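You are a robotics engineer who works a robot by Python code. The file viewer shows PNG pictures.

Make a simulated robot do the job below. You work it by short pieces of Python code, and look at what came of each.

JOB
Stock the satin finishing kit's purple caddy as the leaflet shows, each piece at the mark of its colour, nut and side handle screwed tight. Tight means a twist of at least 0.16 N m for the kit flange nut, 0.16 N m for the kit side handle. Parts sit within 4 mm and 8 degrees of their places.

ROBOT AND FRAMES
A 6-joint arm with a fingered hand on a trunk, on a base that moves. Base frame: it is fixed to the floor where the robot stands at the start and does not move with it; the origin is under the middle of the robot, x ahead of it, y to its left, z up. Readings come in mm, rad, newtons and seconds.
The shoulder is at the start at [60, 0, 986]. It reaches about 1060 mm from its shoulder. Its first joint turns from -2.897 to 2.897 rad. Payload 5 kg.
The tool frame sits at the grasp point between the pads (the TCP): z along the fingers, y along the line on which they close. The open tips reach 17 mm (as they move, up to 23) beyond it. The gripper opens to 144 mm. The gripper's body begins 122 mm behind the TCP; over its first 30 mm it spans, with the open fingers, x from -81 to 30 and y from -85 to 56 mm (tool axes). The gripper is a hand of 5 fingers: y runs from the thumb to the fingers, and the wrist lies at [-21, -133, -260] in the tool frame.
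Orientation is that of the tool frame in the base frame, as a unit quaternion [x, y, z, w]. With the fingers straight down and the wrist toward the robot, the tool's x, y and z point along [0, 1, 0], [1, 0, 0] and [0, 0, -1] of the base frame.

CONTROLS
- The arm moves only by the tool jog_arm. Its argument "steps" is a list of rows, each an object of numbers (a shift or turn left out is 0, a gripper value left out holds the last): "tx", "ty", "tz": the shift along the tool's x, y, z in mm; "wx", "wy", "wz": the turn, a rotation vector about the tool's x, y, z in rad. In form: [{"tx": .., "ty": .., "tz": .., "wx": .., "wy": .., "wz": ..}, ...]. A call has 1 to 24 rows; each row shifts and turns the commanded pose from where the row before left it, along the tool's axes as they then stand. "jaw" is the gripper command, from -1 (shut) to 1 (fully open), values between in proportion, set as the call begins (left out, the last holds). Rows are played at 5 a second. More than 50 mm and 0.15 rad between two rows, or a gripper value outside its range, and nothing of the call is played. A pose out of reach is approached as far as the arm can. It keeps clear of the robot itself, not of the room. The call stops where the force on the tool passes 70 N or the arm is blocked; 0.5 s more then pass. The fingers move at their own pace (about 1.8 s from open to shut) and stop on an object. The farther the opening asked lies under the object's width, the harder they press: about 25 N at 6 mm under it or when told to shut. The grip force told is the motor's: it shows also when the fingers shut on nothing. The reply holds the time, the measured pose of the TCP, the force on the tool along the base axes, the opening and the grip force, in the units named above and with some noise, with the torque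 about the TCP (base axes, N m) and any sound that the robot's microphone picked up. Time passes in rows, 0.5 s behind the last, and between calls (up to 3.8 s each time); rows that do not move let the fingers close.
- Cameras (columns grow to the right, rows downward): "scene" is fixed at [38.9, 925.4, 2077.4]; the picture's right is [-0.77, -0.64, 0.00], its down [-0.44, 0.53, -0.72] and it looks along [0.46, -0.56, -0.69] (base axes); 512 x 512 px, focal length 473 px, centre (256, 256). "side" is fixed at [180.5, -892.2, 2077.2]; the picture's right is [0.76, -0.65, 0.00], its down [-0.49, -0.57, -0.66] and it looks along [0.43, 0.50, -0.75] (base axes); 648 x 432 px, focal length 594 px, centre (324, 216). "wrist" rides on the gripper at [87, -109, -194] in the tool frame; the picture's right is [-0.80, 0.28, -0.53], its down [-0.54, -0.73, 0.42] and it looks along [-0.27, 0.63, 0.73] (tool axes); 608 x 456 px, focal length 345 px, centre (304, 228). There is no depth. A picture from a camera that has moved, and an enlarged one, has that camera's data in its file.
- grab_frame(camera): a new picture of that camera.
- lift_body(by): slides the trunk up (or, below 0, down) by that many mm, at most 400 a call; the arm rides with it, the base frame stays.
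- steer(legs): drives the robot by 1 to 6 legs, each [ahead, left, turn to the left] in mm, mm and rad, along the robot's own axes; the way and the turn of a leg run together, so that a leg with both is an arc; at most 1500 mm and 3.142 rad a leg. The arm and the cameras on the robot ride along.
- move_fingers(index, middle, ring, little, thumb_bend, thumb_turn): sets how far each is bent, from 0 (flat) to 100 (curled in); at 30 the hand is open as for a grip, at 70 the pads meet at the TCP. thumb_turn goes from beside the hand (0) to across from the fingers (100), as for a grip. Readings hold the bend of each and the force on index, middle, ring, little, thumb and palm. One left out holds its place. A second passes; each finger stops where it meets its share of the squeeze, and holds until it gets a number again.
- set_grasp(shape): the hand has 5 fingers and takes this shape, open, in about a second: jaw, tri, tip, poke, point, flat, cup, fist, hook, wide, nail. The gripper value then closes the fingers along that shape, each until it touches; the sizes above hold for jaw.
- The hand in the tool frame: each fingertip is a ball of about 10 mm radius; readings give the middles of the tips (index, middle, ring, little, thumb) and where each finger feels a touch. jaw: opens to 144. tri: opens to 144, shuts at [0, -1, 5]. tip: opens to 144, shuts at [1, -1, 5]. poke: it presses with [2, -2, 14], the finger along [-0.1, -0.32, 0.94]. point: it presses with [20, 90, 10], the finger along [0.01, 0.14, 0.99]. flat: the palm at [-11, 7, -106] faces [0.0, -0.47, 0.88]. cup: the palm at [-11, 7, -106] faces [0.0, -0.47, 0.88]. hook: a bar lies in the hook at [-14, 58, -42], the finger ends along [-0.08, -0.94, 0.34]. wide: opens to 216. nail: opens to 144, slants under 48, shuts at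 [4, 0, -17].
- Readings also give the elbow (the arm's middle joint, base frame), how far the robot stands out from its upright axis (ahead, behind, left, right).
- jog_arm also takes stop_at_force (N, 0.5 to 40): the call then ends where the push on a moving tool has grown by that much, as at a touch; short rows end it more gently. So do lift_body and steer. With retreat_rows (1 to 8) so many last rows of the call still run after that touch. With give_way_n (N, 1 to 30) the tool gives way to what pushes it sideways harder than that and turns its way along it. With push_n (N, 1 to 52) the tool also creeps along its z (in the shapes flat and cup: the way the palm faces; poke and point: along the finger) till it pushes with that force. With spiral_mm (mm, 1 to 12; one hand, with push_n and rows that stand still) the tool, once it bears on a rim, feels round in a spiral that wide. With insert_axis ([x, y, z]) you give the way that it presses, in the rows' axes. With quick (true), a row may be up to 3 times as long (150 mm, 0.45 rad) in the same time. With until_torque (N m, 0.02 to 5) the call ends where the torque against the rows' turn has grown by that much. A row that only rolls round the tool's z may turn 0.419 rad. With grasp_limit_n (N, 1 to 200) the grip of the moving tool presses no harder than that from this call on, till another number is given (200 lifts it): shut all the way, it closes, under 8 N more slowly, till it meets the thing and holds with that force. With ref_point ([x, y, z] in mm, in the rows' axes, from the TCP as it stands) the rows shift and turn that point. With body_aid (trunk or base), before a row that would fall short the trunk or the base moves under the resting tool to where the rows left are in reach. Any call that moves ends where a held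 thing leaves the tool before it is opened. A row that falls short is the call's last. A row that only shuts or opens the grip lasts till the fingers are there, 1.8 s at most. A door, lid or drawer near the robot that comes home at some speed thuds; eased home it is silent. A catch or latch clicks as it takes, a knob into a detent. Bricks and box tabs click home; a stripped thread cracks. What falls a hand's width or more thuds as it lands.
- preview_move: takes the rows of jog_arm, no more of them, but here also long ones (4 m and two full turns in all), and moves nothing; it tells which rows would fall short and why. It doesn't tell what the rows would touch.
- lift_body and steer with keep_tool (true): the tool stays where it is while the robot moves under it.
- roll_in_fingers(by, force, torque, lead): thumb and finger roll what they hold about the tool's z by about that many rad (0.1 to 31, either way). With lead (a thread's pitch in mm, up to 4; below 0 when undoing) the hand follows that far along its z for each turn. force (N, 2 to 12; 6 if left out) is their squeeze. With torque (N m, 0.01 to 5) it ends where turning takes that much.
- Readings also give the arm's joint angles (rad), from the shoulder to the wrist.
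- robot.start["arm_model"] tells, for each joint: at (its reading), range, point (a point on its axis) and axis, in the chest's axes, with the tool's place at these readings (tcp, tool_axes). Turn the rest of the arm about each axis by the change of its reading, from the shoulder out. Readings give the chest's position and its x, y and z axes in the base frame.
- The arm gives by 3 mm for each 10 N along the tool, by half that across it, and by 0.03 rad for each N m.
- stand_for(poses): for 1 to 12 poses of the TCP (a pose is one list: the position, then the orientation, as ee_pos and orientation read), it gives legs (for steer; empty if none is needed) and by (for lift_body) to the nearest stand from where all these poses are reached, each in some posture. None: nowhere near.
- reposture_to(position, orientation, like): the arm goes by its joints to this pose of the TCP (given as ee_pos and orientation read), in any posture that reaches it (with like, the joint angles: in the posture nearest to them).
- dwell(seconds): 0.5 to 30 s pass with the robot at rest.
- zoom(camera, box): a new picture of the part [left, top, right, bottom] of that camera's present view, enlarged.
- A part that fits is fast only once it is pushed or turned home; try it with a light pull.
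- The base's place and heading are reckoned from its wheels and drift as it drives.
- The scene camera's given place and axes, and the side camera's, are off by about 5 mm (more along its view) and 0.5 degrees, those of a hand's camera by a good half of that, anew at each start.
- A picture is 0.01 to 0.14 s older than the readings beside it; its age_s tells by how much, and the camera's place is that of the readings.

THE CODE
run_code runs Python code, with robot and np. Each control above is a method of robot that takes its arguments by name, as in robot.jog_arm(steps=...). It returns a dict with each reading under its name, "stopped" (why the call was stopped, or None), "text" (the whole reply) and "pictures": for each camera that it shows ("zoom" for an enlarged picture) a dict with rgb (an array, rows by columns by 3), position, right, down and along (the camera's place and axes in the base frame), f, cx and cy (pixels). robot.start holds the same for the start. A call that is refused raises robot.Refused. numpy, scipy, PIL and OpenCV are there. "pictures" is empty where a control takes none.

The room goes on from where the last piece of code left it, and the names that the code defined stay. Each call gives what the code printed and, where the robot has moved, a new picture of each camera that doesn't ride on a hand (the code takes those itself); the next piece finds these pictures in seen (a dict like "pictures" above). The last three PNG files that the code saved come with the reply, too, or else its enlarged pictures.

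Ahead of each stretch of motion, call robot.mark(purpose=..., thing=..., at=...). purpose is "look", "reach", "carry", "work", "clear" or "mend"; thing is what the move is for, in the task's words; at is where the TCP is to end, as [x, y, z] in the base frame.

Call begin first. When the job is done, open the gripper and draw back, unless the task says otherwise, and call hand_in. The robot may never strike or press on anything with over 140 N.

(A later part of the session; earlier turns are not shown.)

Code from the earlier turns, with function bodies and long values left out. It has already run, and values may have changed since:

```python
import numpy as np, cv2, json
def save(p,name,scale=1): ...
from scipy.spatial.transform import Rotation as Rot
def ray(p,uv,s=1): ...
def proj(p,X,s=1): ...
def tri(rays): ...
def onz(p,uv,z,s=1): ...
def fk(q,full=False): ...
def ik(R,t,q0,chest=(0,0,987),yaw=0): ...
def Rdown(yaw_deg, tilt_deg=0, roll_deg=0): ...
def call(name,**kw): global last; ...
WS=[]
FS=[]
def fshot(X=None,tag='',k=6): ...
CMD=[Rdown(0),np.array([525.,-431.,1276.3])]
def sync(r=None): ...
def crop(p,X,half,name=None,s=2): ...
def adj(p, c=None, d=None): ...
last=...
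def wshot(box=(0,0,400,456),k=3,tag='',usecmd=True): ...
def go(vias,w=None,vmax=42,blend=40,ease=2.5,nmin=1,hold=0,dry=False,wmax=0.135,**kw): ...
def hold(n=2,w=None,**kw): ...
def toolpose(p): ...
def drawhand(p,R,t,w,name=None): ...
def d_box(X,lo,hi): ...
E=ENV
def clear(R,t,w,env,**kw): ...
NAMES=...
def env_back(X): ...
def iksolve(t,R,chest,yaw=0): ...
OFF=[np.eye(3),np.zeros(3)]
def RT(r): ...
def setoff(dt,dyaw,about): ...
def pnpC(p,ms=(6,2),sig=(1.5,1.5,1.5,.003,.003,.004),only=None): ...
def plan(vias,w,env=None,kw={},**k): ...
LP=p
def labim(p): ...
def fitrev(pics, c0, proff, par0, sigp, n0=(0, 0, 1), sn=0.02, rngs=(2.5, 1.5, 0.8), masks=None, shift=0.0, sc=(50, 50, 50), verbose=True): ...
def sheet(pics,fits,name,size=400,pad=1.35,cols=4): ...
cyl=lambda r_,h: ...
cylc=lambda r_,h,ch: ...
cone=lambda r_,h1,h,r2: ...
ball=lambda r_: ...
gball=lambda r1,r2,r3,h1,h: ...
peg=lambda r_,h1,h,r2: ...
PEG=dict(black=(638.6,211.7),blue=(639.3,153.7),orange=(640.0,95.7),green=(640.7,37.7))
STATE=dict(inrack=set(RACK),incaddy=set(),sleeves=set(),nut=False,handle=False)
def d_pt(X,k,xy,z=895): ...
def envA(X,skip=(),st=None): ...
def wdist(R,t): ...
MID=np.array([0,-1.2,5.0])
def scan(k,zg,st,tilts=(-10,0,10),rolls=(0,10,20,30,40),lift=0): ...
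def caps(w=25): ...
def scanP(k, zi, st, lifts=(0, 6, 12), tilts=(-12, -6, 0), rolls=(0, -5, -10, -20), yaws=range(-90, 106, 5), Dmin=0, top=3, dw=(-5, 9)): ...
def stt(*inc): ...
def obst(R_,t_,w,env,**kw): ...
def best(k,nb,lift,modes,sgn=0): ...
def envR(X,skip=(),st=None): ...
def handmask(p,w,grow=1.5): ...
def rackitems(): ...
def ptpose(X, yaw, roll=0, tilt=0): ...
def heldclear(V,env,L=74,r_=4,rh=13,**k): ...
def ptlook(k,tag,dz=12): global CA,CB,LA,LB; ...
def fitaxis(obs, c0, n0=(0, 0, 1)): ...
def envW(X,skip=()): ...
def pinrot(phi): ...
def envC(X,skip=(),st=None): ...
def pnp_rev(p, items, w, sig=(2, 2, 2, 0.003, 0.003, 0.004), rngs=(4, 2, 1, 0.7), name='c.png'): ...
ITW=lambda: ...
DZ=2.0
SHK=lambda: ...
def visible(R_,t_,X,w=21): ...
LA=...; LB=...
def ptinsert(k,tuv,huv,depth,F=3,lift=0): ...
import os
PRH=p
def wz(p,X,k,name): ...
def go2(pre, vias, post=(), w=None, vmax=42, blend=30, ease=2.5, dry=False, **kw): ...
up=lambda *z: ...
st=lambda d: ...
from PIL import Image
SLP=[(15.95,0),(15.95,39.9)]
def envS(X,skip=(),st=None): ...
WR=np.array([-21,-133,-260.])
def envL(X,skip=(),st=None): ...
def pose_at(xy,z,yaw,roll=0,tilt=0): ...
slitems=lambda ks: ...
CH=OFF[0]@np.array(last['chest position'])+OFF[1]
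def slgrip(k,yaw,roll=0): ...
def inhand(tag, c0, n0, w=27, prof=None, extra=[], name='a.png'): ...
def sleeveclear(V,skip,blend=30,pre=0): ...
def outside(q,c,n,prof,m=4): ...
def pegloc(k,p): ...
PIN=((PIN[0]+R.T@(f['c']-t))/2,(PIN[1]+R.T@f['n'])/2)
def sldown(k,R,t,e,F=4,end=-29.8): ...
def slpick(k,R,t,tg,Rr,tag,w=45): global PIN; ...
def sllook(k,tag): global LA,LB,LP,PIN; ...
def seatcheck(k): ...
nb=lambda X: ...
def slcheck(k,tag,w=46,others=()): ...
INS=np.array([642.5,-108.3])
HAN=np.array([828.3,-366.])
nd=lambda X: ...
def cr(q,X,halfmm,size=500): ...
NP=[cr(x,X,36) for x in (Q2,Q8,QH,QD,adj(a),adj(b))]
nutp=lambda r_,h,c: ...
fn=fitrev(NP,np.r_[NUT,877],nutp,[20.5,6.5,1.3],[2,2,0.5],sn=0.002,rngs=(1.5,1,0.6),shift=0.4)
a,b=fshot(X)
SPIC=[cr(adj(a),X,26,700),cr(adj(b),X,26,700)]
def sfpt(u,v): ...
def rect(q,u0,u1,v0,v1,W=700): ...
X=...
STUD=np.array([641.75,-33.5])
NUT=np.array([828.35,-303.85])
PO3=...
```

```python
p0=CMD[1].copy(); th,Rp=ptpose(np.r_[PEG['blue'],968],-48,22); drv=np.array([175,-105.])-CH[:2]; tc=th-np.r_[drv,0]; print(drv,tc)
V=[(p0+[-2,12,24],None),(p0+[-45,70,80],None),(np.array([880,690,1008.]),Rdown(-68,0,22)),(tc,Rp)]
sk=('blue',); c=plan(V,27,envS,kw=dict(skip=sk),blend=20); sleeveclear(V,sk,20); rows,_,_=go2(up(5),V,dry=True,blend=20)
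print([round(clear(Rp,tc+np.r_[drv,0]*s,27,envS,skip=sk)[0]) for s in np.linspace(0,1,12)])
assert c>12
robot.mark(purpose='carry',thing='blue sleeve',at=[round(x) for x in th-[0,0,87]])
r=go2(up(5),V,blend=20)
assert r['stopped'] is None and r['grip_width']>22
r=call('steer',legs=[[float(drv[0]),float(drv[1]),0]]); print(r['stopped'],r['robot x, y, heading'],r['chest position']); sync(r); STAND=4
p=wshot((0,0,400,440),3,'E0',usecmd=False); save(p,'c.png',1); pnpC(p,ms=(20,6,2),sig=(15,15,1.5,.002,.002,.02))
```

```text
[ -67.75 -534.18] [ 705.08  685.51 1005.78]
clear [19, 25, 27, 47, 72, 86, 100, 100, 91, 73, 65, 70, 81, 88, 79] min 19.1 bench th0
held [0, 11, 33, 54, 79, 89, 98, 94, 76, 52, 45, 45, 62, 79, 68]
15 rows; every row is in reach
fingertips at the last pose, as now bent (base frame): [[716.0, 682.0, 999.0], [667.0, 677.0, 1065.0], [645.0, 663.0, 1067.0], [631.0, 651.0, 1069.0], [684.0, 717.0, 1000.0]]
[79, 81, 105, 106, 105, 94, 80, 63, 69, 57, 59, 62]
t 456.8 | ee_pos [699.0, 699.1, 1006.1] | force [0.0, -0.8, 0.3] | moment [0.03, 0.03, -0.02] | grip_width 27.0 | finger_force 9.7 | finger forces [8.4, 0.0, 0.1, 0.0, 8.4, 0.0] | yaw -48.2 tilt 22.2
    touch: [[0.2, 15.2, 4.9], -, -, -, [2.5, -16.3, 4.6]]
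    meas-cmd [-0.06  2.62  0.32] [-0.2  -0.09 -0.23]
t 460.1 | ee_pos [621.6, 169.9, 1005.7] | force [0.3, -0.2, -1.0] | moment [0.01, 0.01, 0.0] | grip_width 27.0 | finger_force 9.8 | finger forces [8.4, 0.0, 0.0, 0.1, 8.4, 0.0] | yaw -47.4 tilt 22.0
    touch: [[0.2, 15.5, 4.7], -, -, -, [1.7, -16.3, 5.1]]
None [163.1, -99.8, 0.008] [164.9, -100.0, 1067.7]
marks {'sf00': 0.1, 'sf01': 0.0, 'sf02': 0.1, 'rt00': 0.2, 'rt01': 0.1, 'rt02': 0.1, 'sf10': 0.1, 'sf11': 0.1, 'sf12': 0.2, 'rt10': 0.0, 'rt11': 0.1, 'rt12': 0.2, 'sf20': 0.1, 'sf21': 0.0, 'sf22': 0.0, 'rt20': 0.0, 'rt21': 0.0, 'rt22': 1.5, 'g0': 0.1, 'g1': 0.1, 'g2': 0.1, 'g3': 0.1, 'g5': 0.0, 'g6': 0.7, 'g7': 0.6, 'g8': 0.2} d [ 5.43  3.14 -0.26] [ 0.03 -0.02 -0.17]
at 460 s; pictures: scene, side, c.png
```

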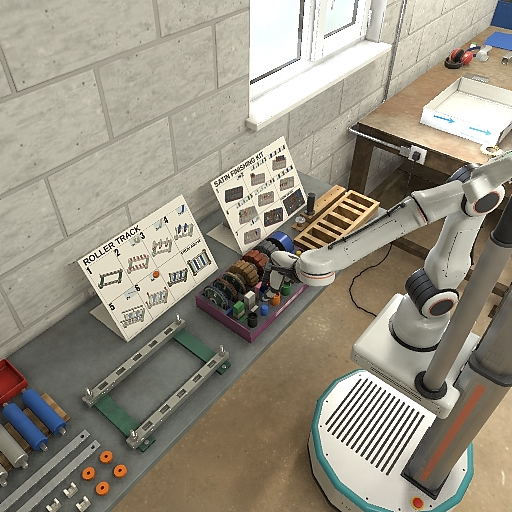

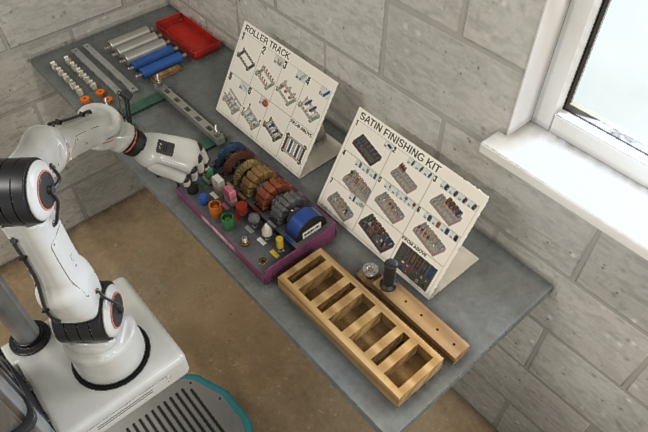

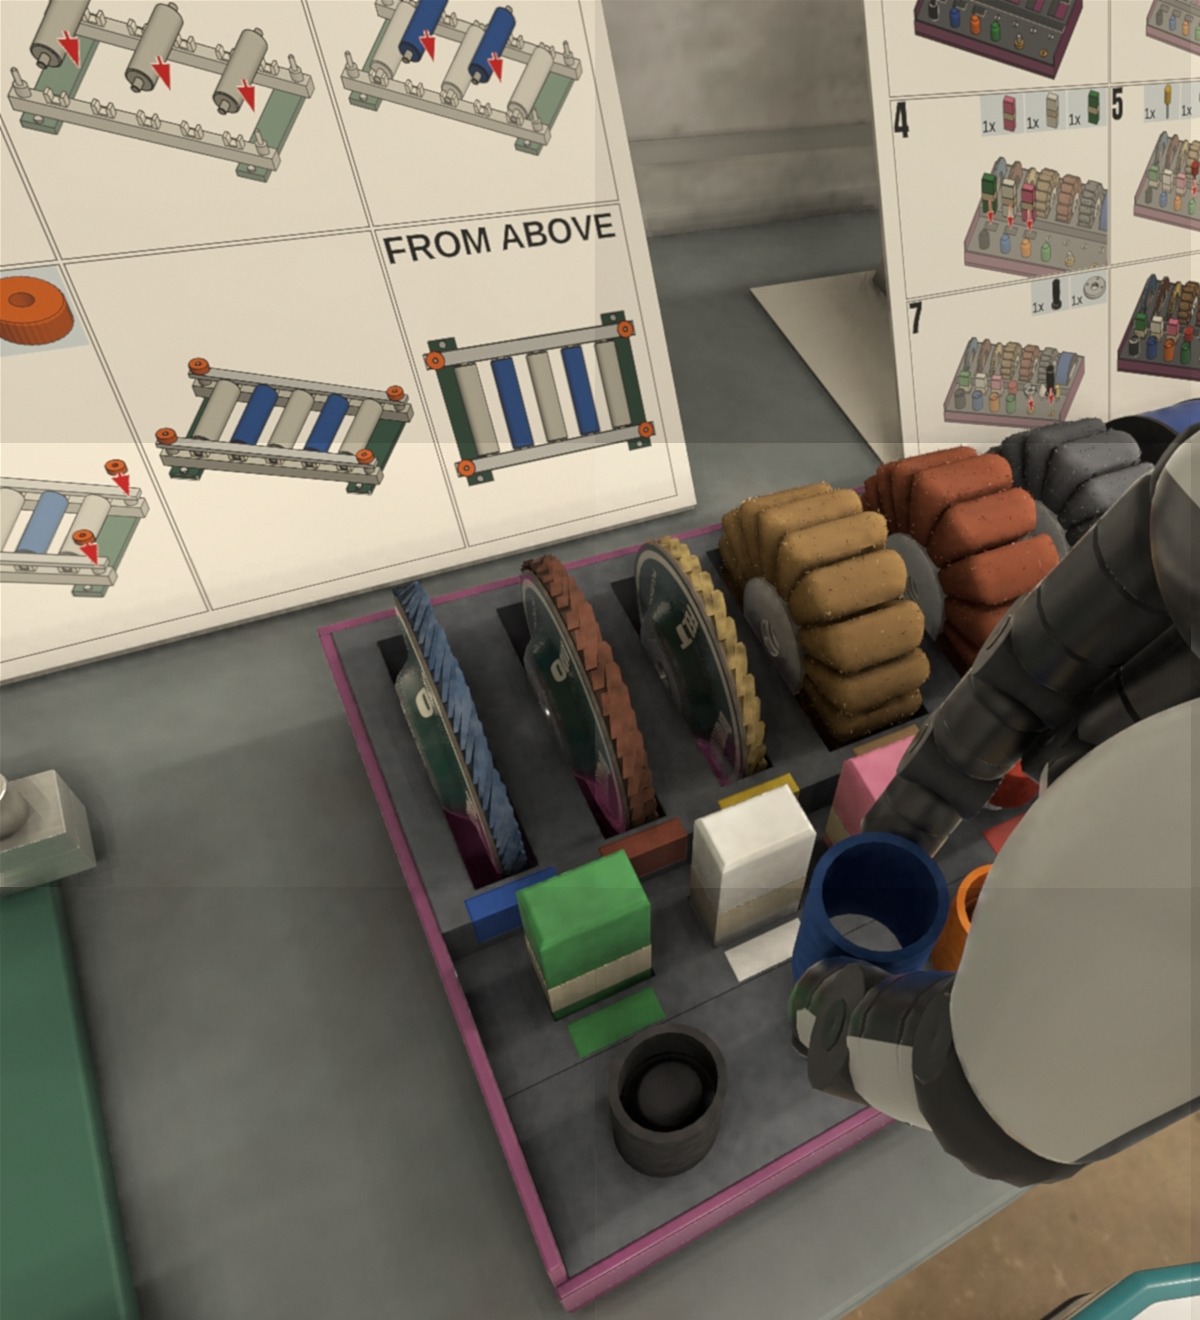

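```python
R,t=toolpose(p); Rl,tl=RT(last); dy=np.degrees(Rot.from_matrix(R@Rl.T).as_rotvec()[2]); print(t-tl,dy)
setoff((t-tl)*[1,1,0],dy,tl); CH=OFF[0]@np.array(last['chest position'])+OFF[1]; SH=CH+[60,0,0]; print(CH)
o=inhand('E0h',PIN[0],PIN[1]); PIN=((PIN[0]+o[0])/2,(PIN[1]+o[1])/np.linalg.norm(PIN[1]+o[1]))
CMD[0],CMD[1]=R,t
th,Rp=ptpose(np.r_[PEG['blue'],918],-47.5,22)
V=[(th+[0,0,20],Rp),(th,Rp)]; plan(V,27,envS,kw=dict(skip=('blue',)),blend=10,vmax=18)
r=go(V,vmax=18,blend=10,ease=2)
def sllook2(k,tag):
    global LA,LB,LP
    LP=wshot((0,0,400,440),3,tag,usecmd=False); pnpC(LP); X=np.r_[PEG[k],912]; a,b=fshot(X); LA,LB=adj(a),adj(b)
    R,t=toolpose(LP); es=[t+R@PIN[0]-np.r_[PEG[k],911]]; print('wrist',es[0],R@PIN[1])
    for nm,pp in(('scene',LA),('side',LB)):
        f2=fitrev([pp],t+R@PIN[0],lambda:SLP,[],[],n0=R@PIN[1],sn=0.005,sc=(3,3,0.3),rngs=(2,1,0.7),verbose=False); es.append(f2['c']-np.r_[PEG[k],911]); print(nm,es[-1],len(f2['ob'][0]))
    crop(LA,X,85,'a.png',6); crop(LB,X,125,'b.png',4); save(cv2.resize(LP['rgb'][760:1160,600:1040],None,fx=2,fy=2),'c.png'); return R,t,es
R,t,es=sllook2('blue','slB3')
```

```text
[ 4.82  3.15 -0.35] -0.06726661834890131
[ 171.53 -104.66 1067.7 ]
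c [631.7  165.44 969.05] n [-0.    0.01  1.  ] par [] shifts  pts [39] med 0.02748910481288967
in tool [-10.37  -0.83  35.27] [ 0.38  0.   -0.93]
clear [64, 59, 48, 34, 25, 23] min 22.6 bar_white idx0
t 461.5 | ee_pos [628.3, 158.1, 955.3] | force [0.3, 0.0, -0.6] | moment [0.05, -0.04, -0.01] | grip_width 26.9 | finger_force 9.9 | finger forces [8.3, 0.0, 0.0, 0.0, 8.4, 0.0] | yaw -47.4 tilt 22.1
    touch: [[0.2, 14.7, 5.1], -, -, -, [2.8, -16.6, 4.9]]
    meas-cmd [-0.76 -0.36  0.12] [-0.12 -0.    0.14]
marks {'sf00': 0.1, 'sf01': 0.0, 'sf02': 0.1, 'rt00': 0.2, 'rt01': 0.1, 'rt02': 0.0, 'sf10': 0.1, 'sf11': 0.1, 'sf12': 0.2, 'rt10': 0.0, 'rt11': 0.1, 'rt12': 0.2, 'sf20': 0.1, 'sf21': 0.1, 'sf22': 0.1, 'tag_white': 0.1, 'g6': 0.8, 'g7': 0.7} d [0.09 0.9  0.26] [ 0.03  0.01 -0.14]
wrist [ 0.27 -0.49  6.47] [-0.  0.  1.]
scene [1.23 0.5  6.49] 44
side [-0.74 -0.19  6.48] 25
at 462 s; pictures: scene, side, a.png, b.png, c.png
```

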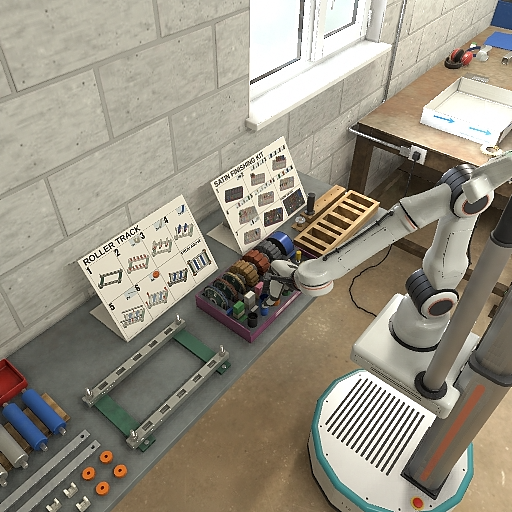

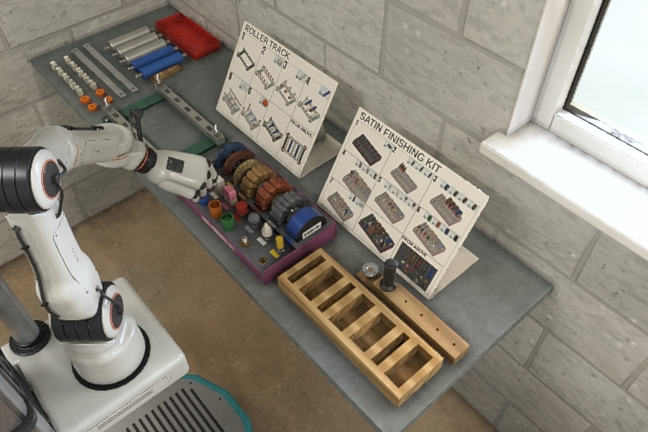

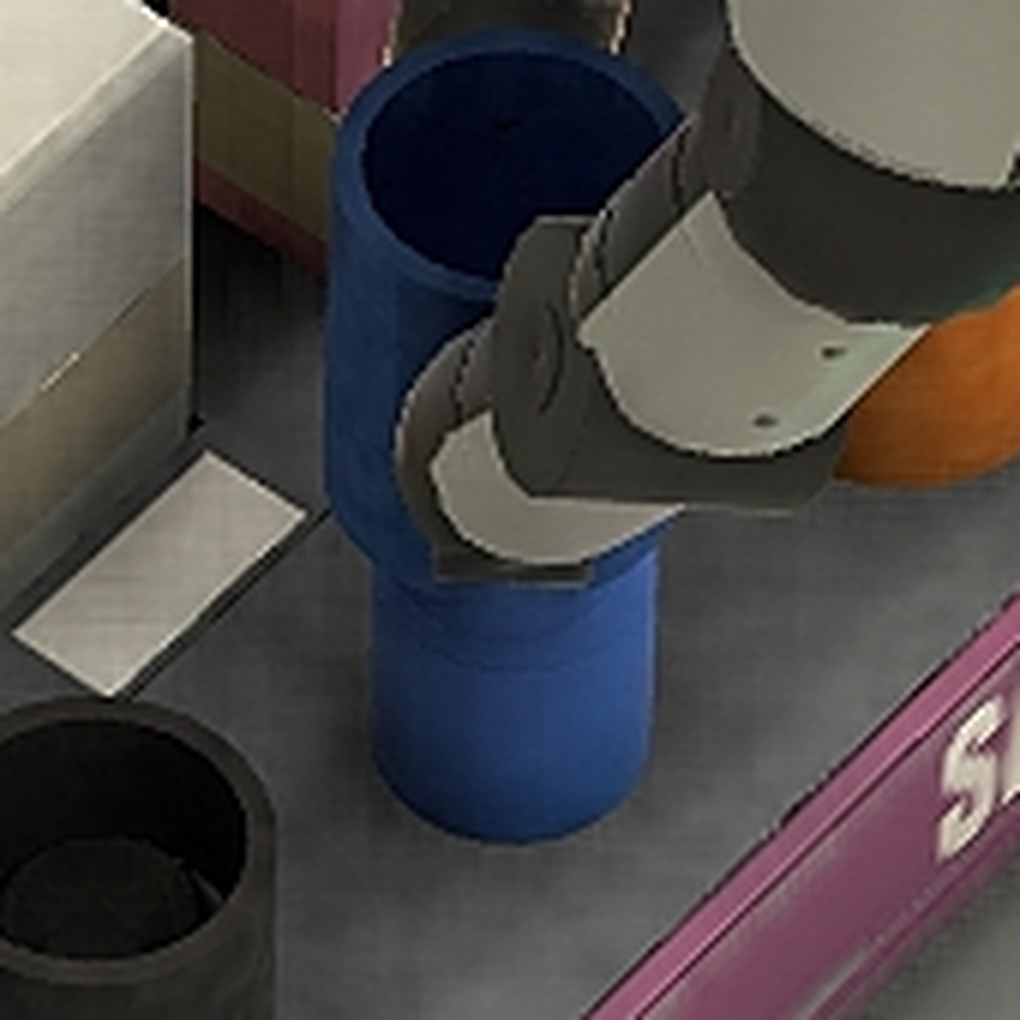

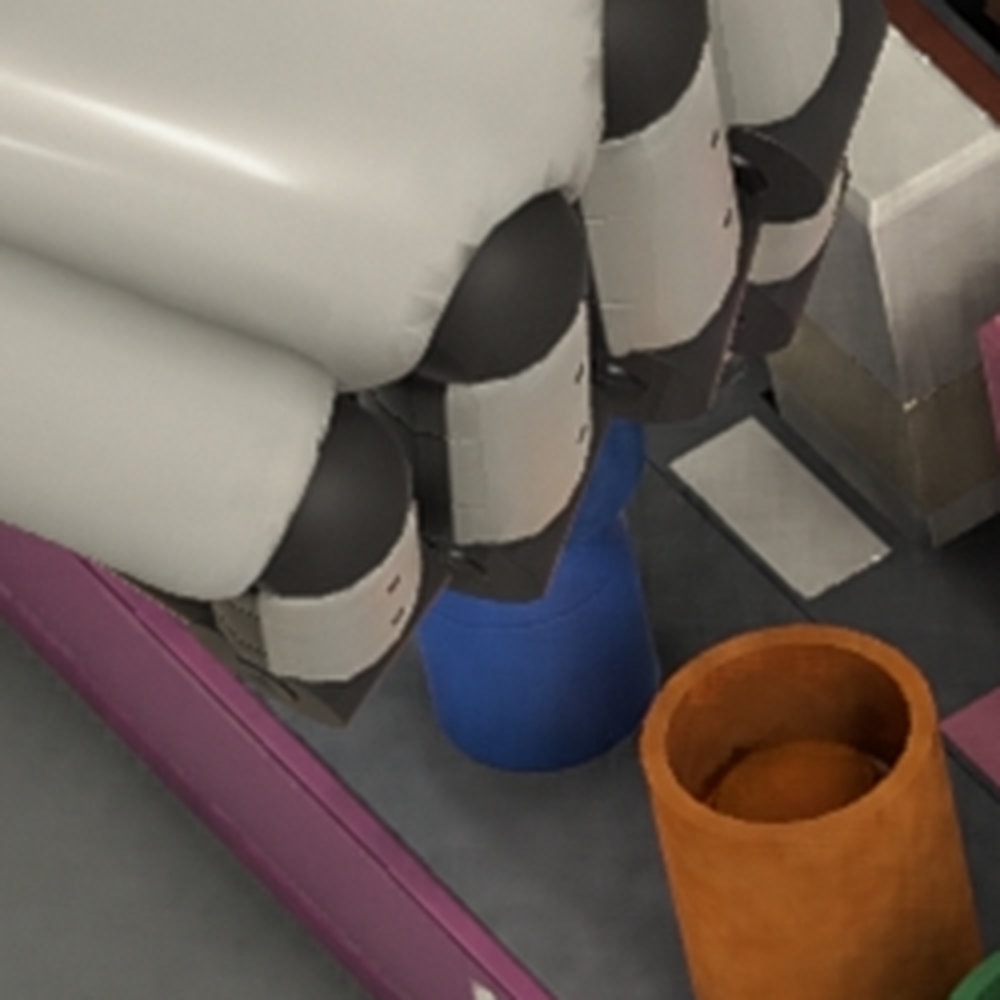

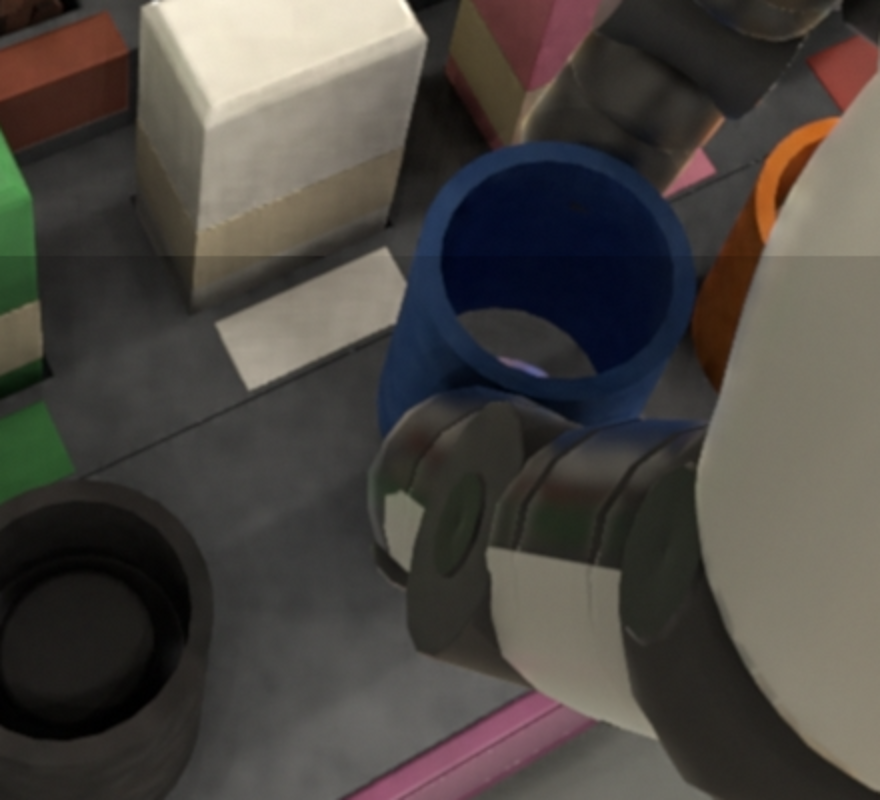

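```python
e=np.array([0.75,0.1,6.5]); CMD[0],CMD[1]=R,t; c0=t-e
r=go([(c0+[0,0,2],None),(c0+[0,0,-29.5],None)],vmax=5,blend=2,ease=1,stop_at_force=4); print(r['stopped'])
LP=wshot((0,0,400,440),3,'slB4',usecmd=False); pnpC(LP); R2,t2=toolpose(LP); print('foot rel seat',t2+R2@PIN[0]-np.r_[PEG['blue'],881])
X=np.r_[PEG['blue'],900]; a,b=fshot(X); crop(adj(a),X,100,'a.png',5); crop(adj(b),X,125,'b.png',4)
```

```text
t 463.5 | ee_pos [628.1, 156.8, 919.8] | force [-0.1, -0.4, -0.5] | moment [0.0, 0.0, 0.02] | grip_width 26.9 | finger_force 9.8 | finger forces [8.6, 0.0, 0.0, 0.0, 8.6, 0.1] | yaw -47.4 tilt 22.1
    touch: [[0.1, 16.2, 4.4], -, -, -, [2.0, -16.1, 5.6]]
    meas-cmd [-0.48 -1.2   1.13] [ 0.02 -0.14  0.11]
None
marks {'sf00': 0.0, 'sf01': 0.0, 'rt00': 0.2, 'rt01': 0.0, 'rt02': 0.0, 'sf10': 0.1, 'sf11': 0.1, 'rt10': 0.0, 'rt11': 0.0, 'tag_white': 0.1} d [-0.39  1.2  -0.44] [-0.01  0.07 -0.15]
foot rel seat [-0.71  0.13  0.9 ]
at 463 s; pictures: scene, side, a.png, b.png
```

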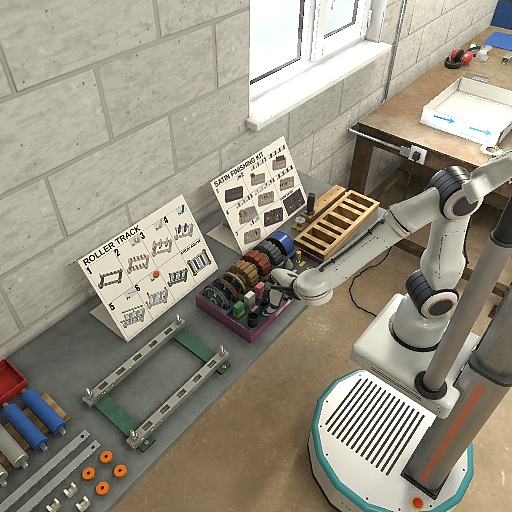

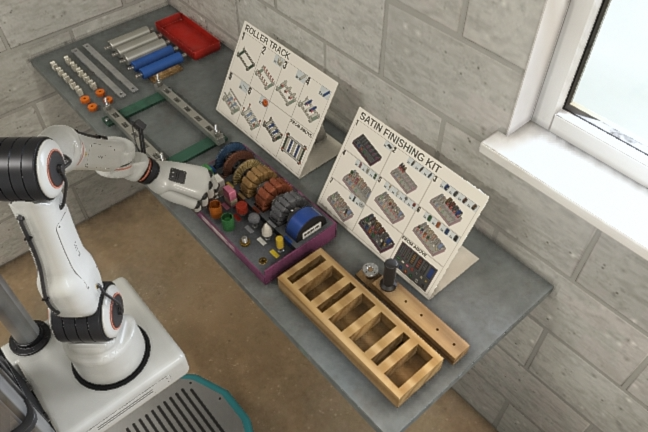

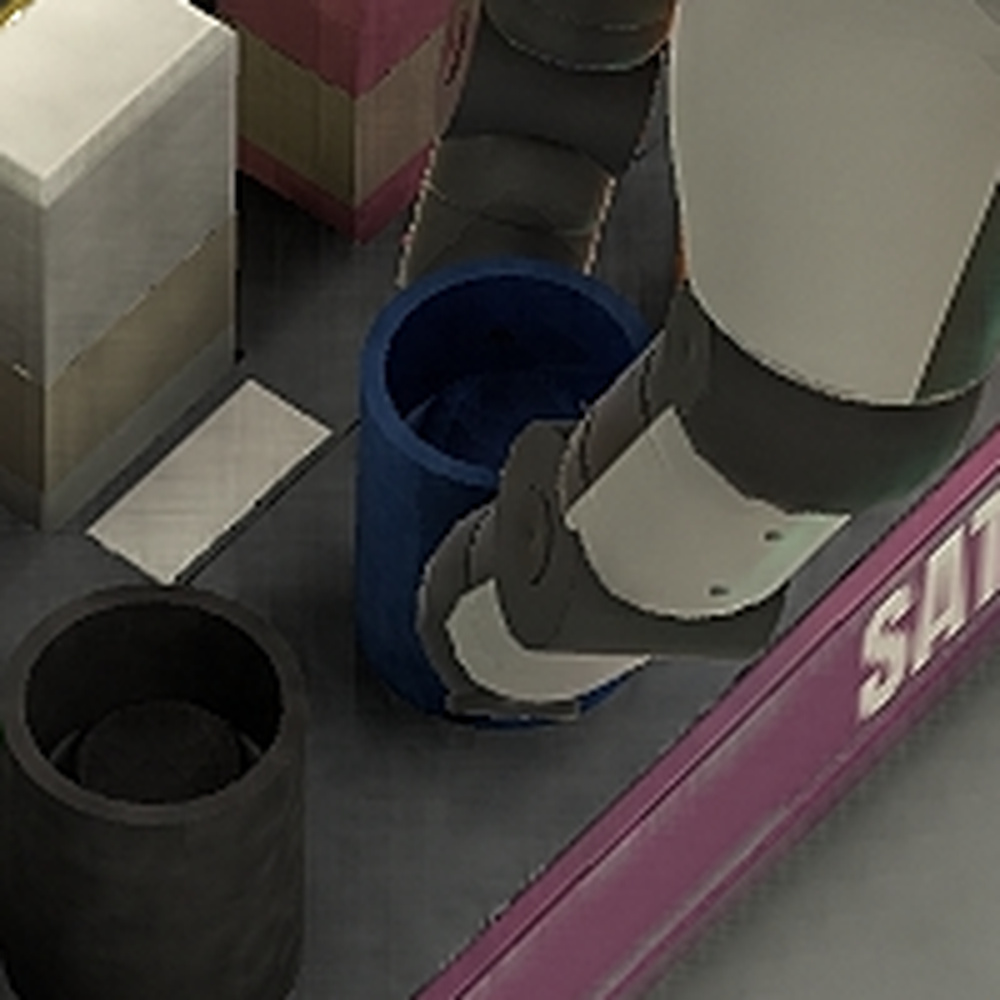

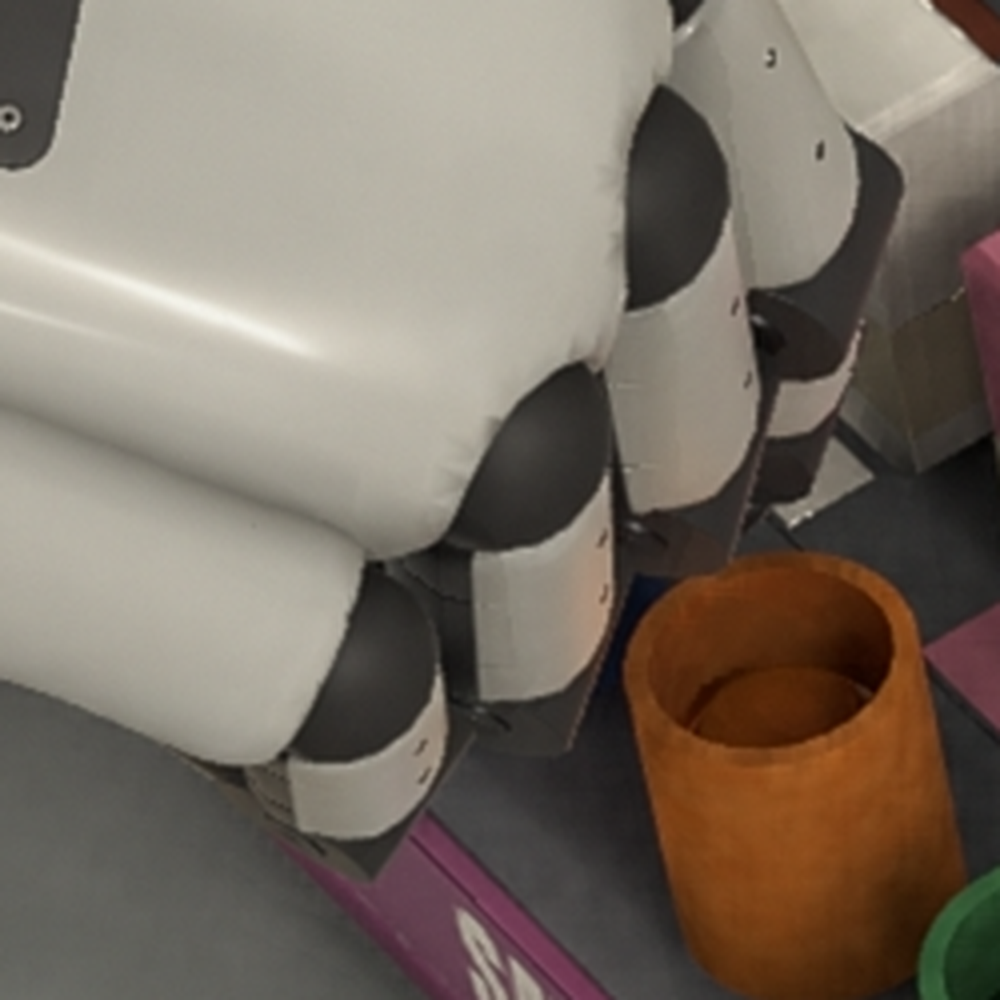

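```python
robot.mark(purpose='clear',thing='blue sleeve',at=[638,152,985])
CMD[0],CMD[1]=R2,t2
r=hold(2,w=38); STATE['sleeves'].add('blue')
pw=[x for x in WS if x['tag']=='pt5red'][-1]; Rw,tw=toolpose(pw); tw=tw+Rw[:,2]*DZ
fs=[x for x in FS if abs(x[0]['r']['t']-390.1)<0.05][0]; q=cr(adj(fs[0]),tw+Rw@[0,0,-15],65,1100)
im=q['rgb'].copy()
for y in range(-60,61,10):
    for z in range(-50,21,10):
        u=proj(q,tw+Rw@[0,y,z]); cv2.circle(im,(int(u[0]),int(u[1])),3 if (y and z) else 5,(0,255,255),-1)
        if z==20 or y==60: cv2.putText(im,'%d,%d'%(y,z),(int(u[0])-20,int(u[1])+18),0,0.45,(255,255,0),1)
q['rgb']=im; drawhand(q,Rw,tw,34,'a.png'); print(pw['r']['fingertips'], Rw.T@(q['position']-tw)/np.linalg.norm(q['position']-tw))
```

```text
t 465.2 | ee_pos [628.1, 156.7, 919.9] | force [1.1, 0.5, 0.4] | moment [0.0, 0.03, 0.0] | grip_width 38.9 | finger_force 0.0 | finger forces [0.0, 0.1, 0.0, 0.0, 0.0, 0.1] | yaw -47.4 tilt 22.1
    mean force: [-0.04, -0.06, -0.02]
[[0.0, 27.0, 5.9], [-12.6, -5.5, -69.4], [-34.9, -9.1, -81.0], [-51.6, -12.1, -88.9], [0.0, -27.8, 4.2]] [ 0.66  0.19 -0.72]
at 465 s; pictures: scene, side
```

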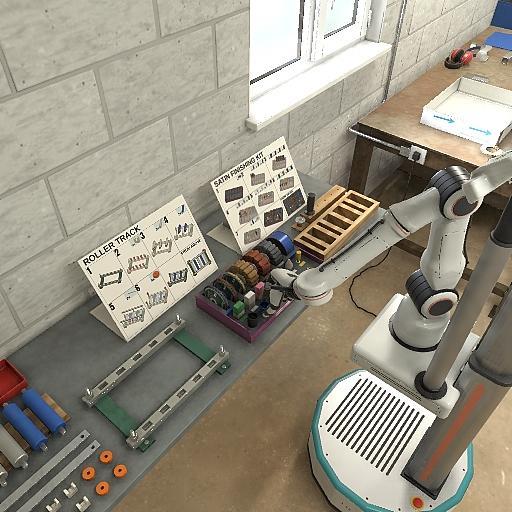

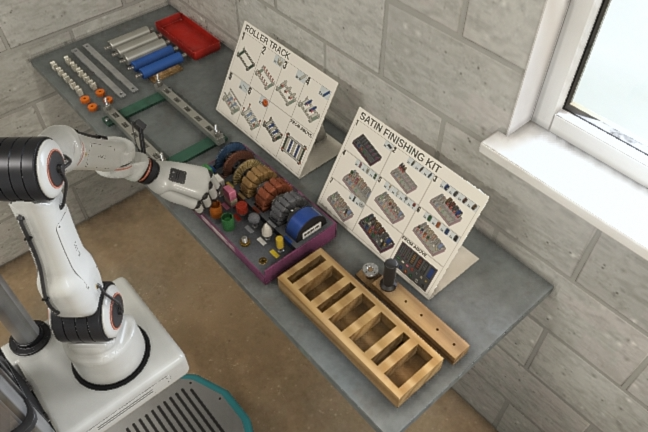

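```python
print(os.getcwd(), os.path.getmtime('a.png'))
Image.open('a.png').save('b.png')
```

```text
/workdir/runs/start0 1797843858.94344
at 465 s; pictures: none, as the robot has not moved
```

```python
Image.open('a.png').resize((1200,1200),Image.LANCZOS).save('c.png'); os.remove('a.png'); os.remove('b.png')
```

```text
at 465 s; pictures: c.png
```

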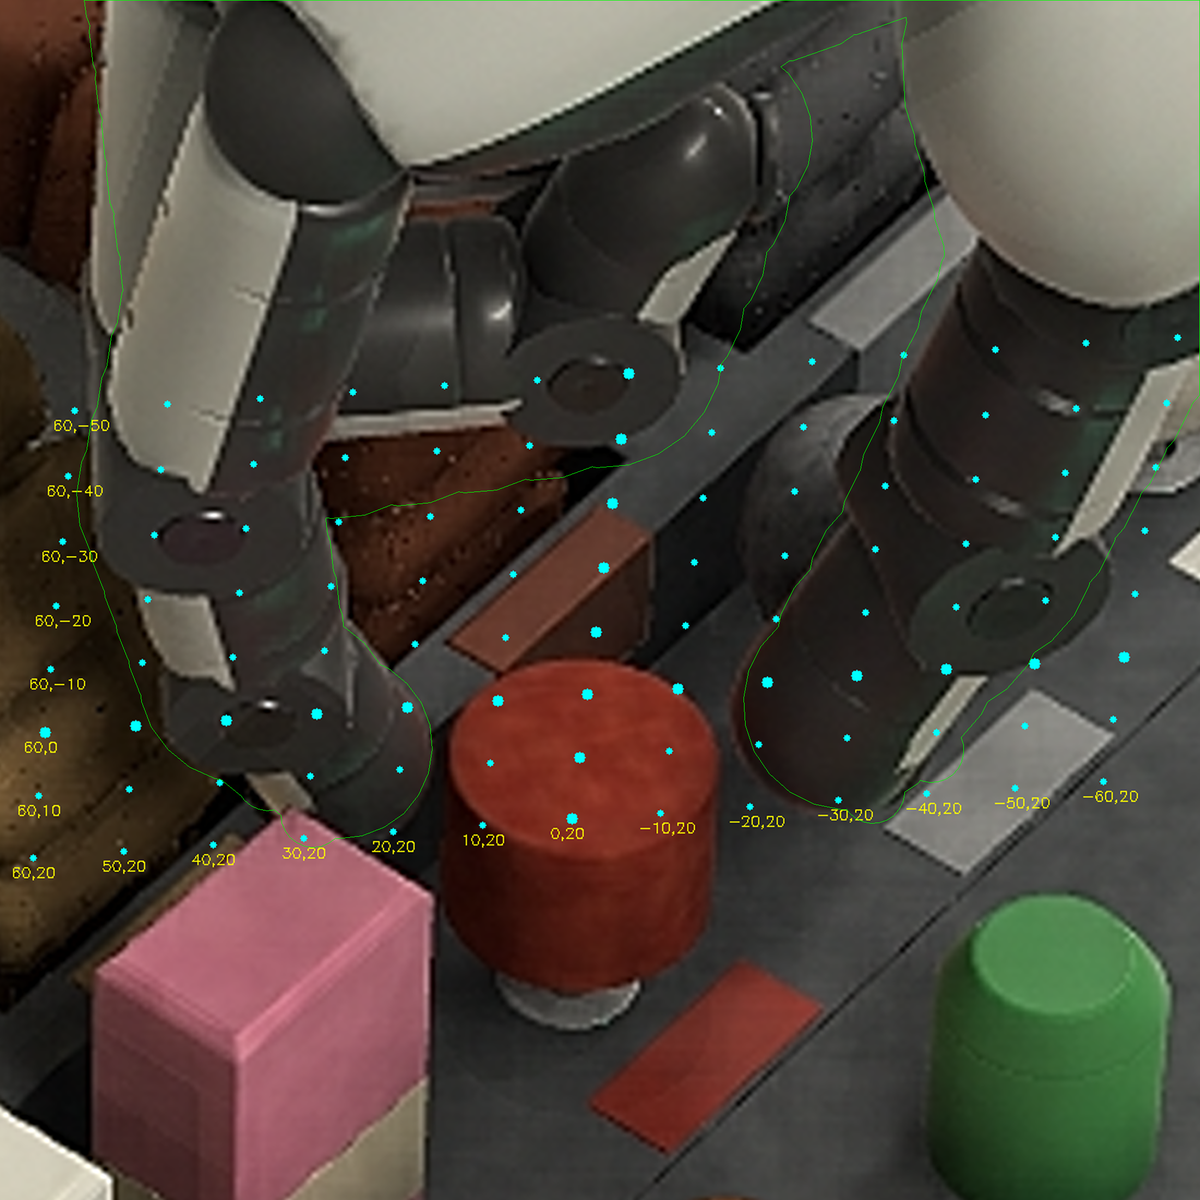

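```python
X=np.array([810,-315,880.]); a,b=fshot(X); RA,RB=cr(adj(a),X,75,700),cr(adj(b),X,75,700)
Image.fromarray(np.hstack([RA['rgb'],RB['rgb']])).save('a.png')
q=adj(PRH)
for nm,uv,z in(('prack near',(158,896),881),('prack far',(269,708),881),('wrack edge',(0,997),897),('wrack edge',(400,1093),897),('wrack corner',(1087,1258),897)):
    P_=onz(q,uv,z,1); print(nm,P_.round(1),proj(RA,P_).round(),proj(RB,P_).round()+[700,0])
```

```text
prack near [ 802.5 -336.1  881. ] [436. 314.] [1093.  428.]
prack far [ 852.7 -335.7  881. ] [246. 219.] [1261.  301.]
wrack edge [ 772.9 -324.1  897. ] [525. 340.] [954. 424.]
wrack edge [ 773.9 -397.7  897. ] [716. 174.] [1203.  648.]
wrack corner [ 776.7 -589.4  897. ] [1176. -228.] [1917. 1291.]
at 465 s; pictures: a.png
```

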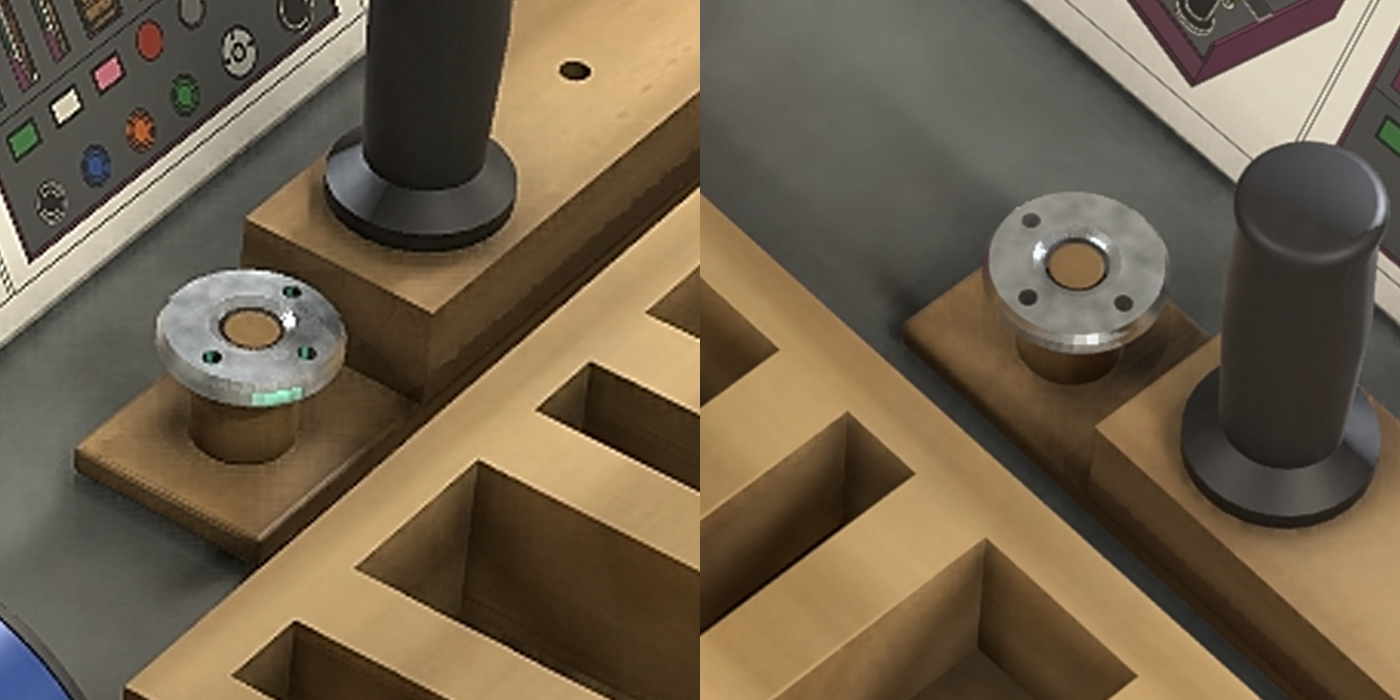

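```python
_envR0=envR
def envR(X,skip=(),st=None):
    d=_envR0(X,skip,st); d['prack']=d_box(X,(802.7,-602,850),(853,-335.8,881)); d['wrack']=d_box(X,(632,-590,850),(773.3,-180,897)); return d
def envZ(X,skip=(),st=None):
    d=envS(X,skip,st); d.update(envR(X,skip,st)); return d
ZN=880.3
def nutgrip(xy,z,yaw):
    Rr=Rdown(yaw); return np.r_[xy,z]-Rr@MID-Rr[:,2]*DZ,Rr
for yaw in range(-160,-142,2):
    tg,Rr=nutgrip(NUT,ZN,yaw); print(yaw,[(round(float(c[0]),1),c[1],NAMES[c[2]]) for c in(clear(Rr,tg+Rr[:,2]*DZ,47,envR,skip=('nut',)),clear(Rr,tg+Rr[:,2]*DZ,36,envR,skip=('nut',)),clear(Rr,tg+[0,0,26],39,envR))])
tg,Rr=nutgrip(NUT,ZN,-152); p0=CMD[1].copy()
V=[(p0+[-3,-2,66],None),(np.array([700,-40,1020.]),Rdown(-95,0,12)),(np.r_[tg[:2]+[-12,45],1005],Rr),(tg+[0,6,60],Rr),(tg+[0,2,30],Rr)]
c=plan(V,39,envZ,blend=35); rows,Pk,Rk=go2(up(7,13),V,dry=True,blend=35)
q=np.array(last['joint angles'])
for i in list(range(0,len(Pk),3))+[len(Pk)-1]:
    q,e=ik(Rk[i].as_matrix(),Pk[i],q,chest=CH,yaw=0); print(i,Pk[i].round(),q.round(2),round(e,1))
```

```text
-160 [(0.3, 'wrack', 'idx1'), (4.6, 'wrack', 'idx1'), (14.7, 'nut', 'th0')]
-158 [(0.9, 'wrack', 'idx1'), (5.2, 'wrack', 'idx1'), (14.7, 'nut', 'th0')]
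-156 [(1.6, 'wrack', 'idx1'), (5.9, 'wrack', 'idx1'), (14.7, 'nut', 'th0')]
-154 [(2.4, 'wrack', 'idx1'), (6.6, 'wrack', 'idx1'), (14.7, 'nut', 'th0')]
-152 [(3.2, 'wrack', 'idx1'), (5.8, 'prack', 'idx0'), (14.7, 'nut', 'th0')]
-150 [(4.0, 'wrack', 'idx1'), (4.7, 'prack', 'idx0'), (14.7, 'nut', 'th0')]
-148 [(3.3, 'prack', 'idx0'), (3.6, 'prack', 'idx0'), (14.7, 'nut', 'th0')]
-146 [(2.0, 'prack', 'idx0'), (2.5, 'prack', 'idx0'), (14.7, 'nut', 'th0')]
-144 [(0.8, 'prack', 'idx0'), (1.5, 'prack', 'idx0'), (13.4, 'handle', 'idx2')]
clear [3, 5, 25, 44, 48, 58, 58, 68, 65, 62, 52, 43, 42, 38, 42, 64, 92, 64, 37, 25, 19] min 3.5 peg_blue idx0
21 rows; every row is in reach
fingertips at the last pose, as now bent (base frame): [[796.0, -308.0, 909.0], [820.0, -282.0, 983.0], [814.0, -260.0, 995.0], [807.0, -244.0, 1004.0], [848.0, -280.0, 911.0]]
0 [636. 151. 939.] [-0.88 -0.03  0.    2.35 -1.29  1.    2.29] 0.0
3 [646. 113. 992.] [-0.82 -0.1   0.    2.26 -1.19  1.2   2.08] 0.0
6 [ 678.   24. 1008.] [-0.62 -0.02  0.    2.1  -1.15  1.46  1.98] 0.0
9 [ 713.  -64. 1018.] [-0.39  0.14  0.    1.88 -1.14  1.7   1.9 ] 0.0
12 [ 758. -150. 1013.] [-0.15  0.37  0.    1.57 -1.13  1.93  1.81] 0.0
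15 [ 803. -235. 1007.] [ 0.05  0.69  0.    1.09 -1.28  2.36  1.6 ] 0.0
18 [ 827. -301.  930.] [ 0.16  0.92  0.    0.89 -1.26  2.34  1.61] 0.0
19 [ 827. -302.  917.] [ 0.17  0.93  0.    0.91 -1.23  2.3   1.65] 0.0
at 465 s; pictures: scene, side
```

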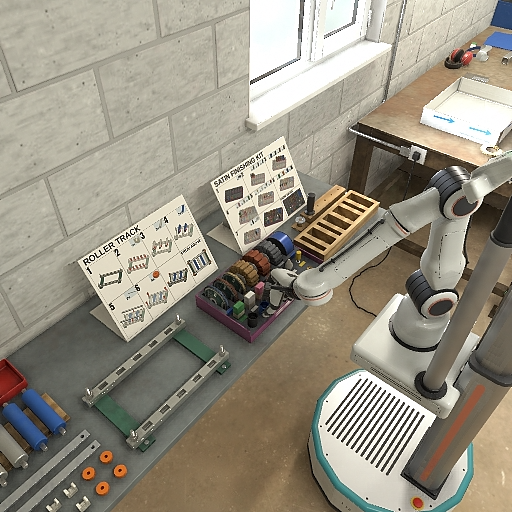

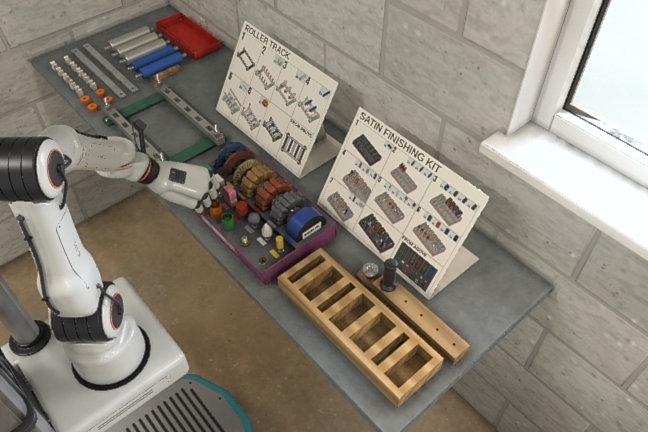

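```python
tg,Rr=nutgrip(NUT,ZN,-150)
V=[(p0+[-3,-2,66],None),(np.array([700,-40,1020.]),Rdown(-95,0,12)),(np.r_[tg[:2]+[-14,45],1000],Rr),(tg+[0,6,60],Rr),(tg+[0,2,30],Rr)]
c=plan(V,39,envZ,blend=35); rows,Pk,Rk=go2(up(7,13),V,dry=True,blend=35)
q=np.array(last['joint angles']); out=[]
for i in range(len(Pk)):
    q,e=ik(Rk[i].as_matrix(),Pk[i],q,chest=CH,yaw=0); pts=fk(q,True)[2]+CH; d=env_back(pts[4:]); out.append(round(min(d['SF'].min(),d['RT'].min(),d['sill'].min())))
print(out,pts[3:].round()); assert min(out)>85 and c>3
robot.mark(purpose='reach',thing='flange nut',at=[round(x) for x in tg])
r=go2(up(7,13),V,blend=35)
NUTP=nutp(*fn['par']); NZ=877.55
def nutcheck(tag,w):
    p=wshot((0,0,400,440),3,tag,usecmd=False); pnpC(p); print('by marks',toolpose(p)[1])
    R,t=pnp_rev(p,[((*NUT,NZ),NUTP)],w,sig=(3,3,1,.002,.002,.003),rngs=(1.8,1.2,0.7))
    print(t,'grip point in tool',R.T@(np.r_[NUT,ZN]-t-R[:,2]*DZ)); return R,t
R,t=nutcheck('nut0',39)
```

```text
clear [3, 5, 26, 44, 50, 57, 60, 66, 67, 58, 47, 42, 37, 35, 53, 82, 68, 38, 23, 19] min 3.5 peg_blue idx0
21 rows; every row is in reach
fingertips at the last pose, as now bent (base frame): [[796.0, -309.0, 909.0], [820.0, -282.0, 983.0], [812.0, -260.0, 995.0], [805.0, -245.0, 1004.0], [847.0, -280.0, 911.0]]
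[488, 495, 507, 501, 489, 473, 453, 431, 406, 377, 345, 315, 286, 258, 230, 203, 174, 150, 131, 124] [[ 532. -153. 1252.]
 [ 667. -175. 1254.]
 [ 932. -217. 1178.]
 [ 896. -238. 1122.]]
t 470.6 | ee_pos [822.0, -295.5, 911.7] | force [-0.6, -0.3, 0.4] | moment [-0.02, -0.01, 0.01] | grip_width 38.9 | finger_force 0.1 | finger forces [0.0, 0.1, 0.0, 0.1, 0.0, 0.0] | yaw -149.8 tilt 0.4
    meas-cmd [ 0.12 -1.69 -5.6 ] [0.37 0.18 0.22]
marks {'sf04': 0.1, 'sf06': 0.3, 'sf15': 0.1, 'rk_taR': 0.1, 'rk_roL': 0.0, 'rk_roR': 0.1, 'rk_yeL': 0.1, 'rk_yeR': 0.2, 'rk_grL': 0.1, 'rk_grR': 0.2, 'rb_blL': 0.7, 'rb_taL': 0.1, 'rb_roL': 0.4, 'rb_yeL': 0.2, 'rb_grL': 0.1, 'nh1': 0.2, 'pr_FL': 0.3, 'pr_FR': 0.4, 'sg00': 0.3, 'sg10': 0.2, 'sg20': 0.2, 'sg01': 0.1, 'sg11': 0.0, 'sg21': 0.0, 'sg02': 0.1, 'sg12': 0.1, 'sg22': 0.2} d [-1.13 -0.19  1.38] [ 0.09 -0.07 -0.23]
by marks [ 827.66 -303.28  913.06]
d [-0.9   0.82  0.21] [ 0.01  0.01 -0.01] pts [45] med 0.06714616650943314
true-cmd [ 0.21 -0.64 -5.24] [0.3  0.31 0.26]
[ 827.52 -303.09  912.06] grip point in tool [ 1.31 -0.4  29.75]
at 471 s; pictures: scene, side, c.png
```

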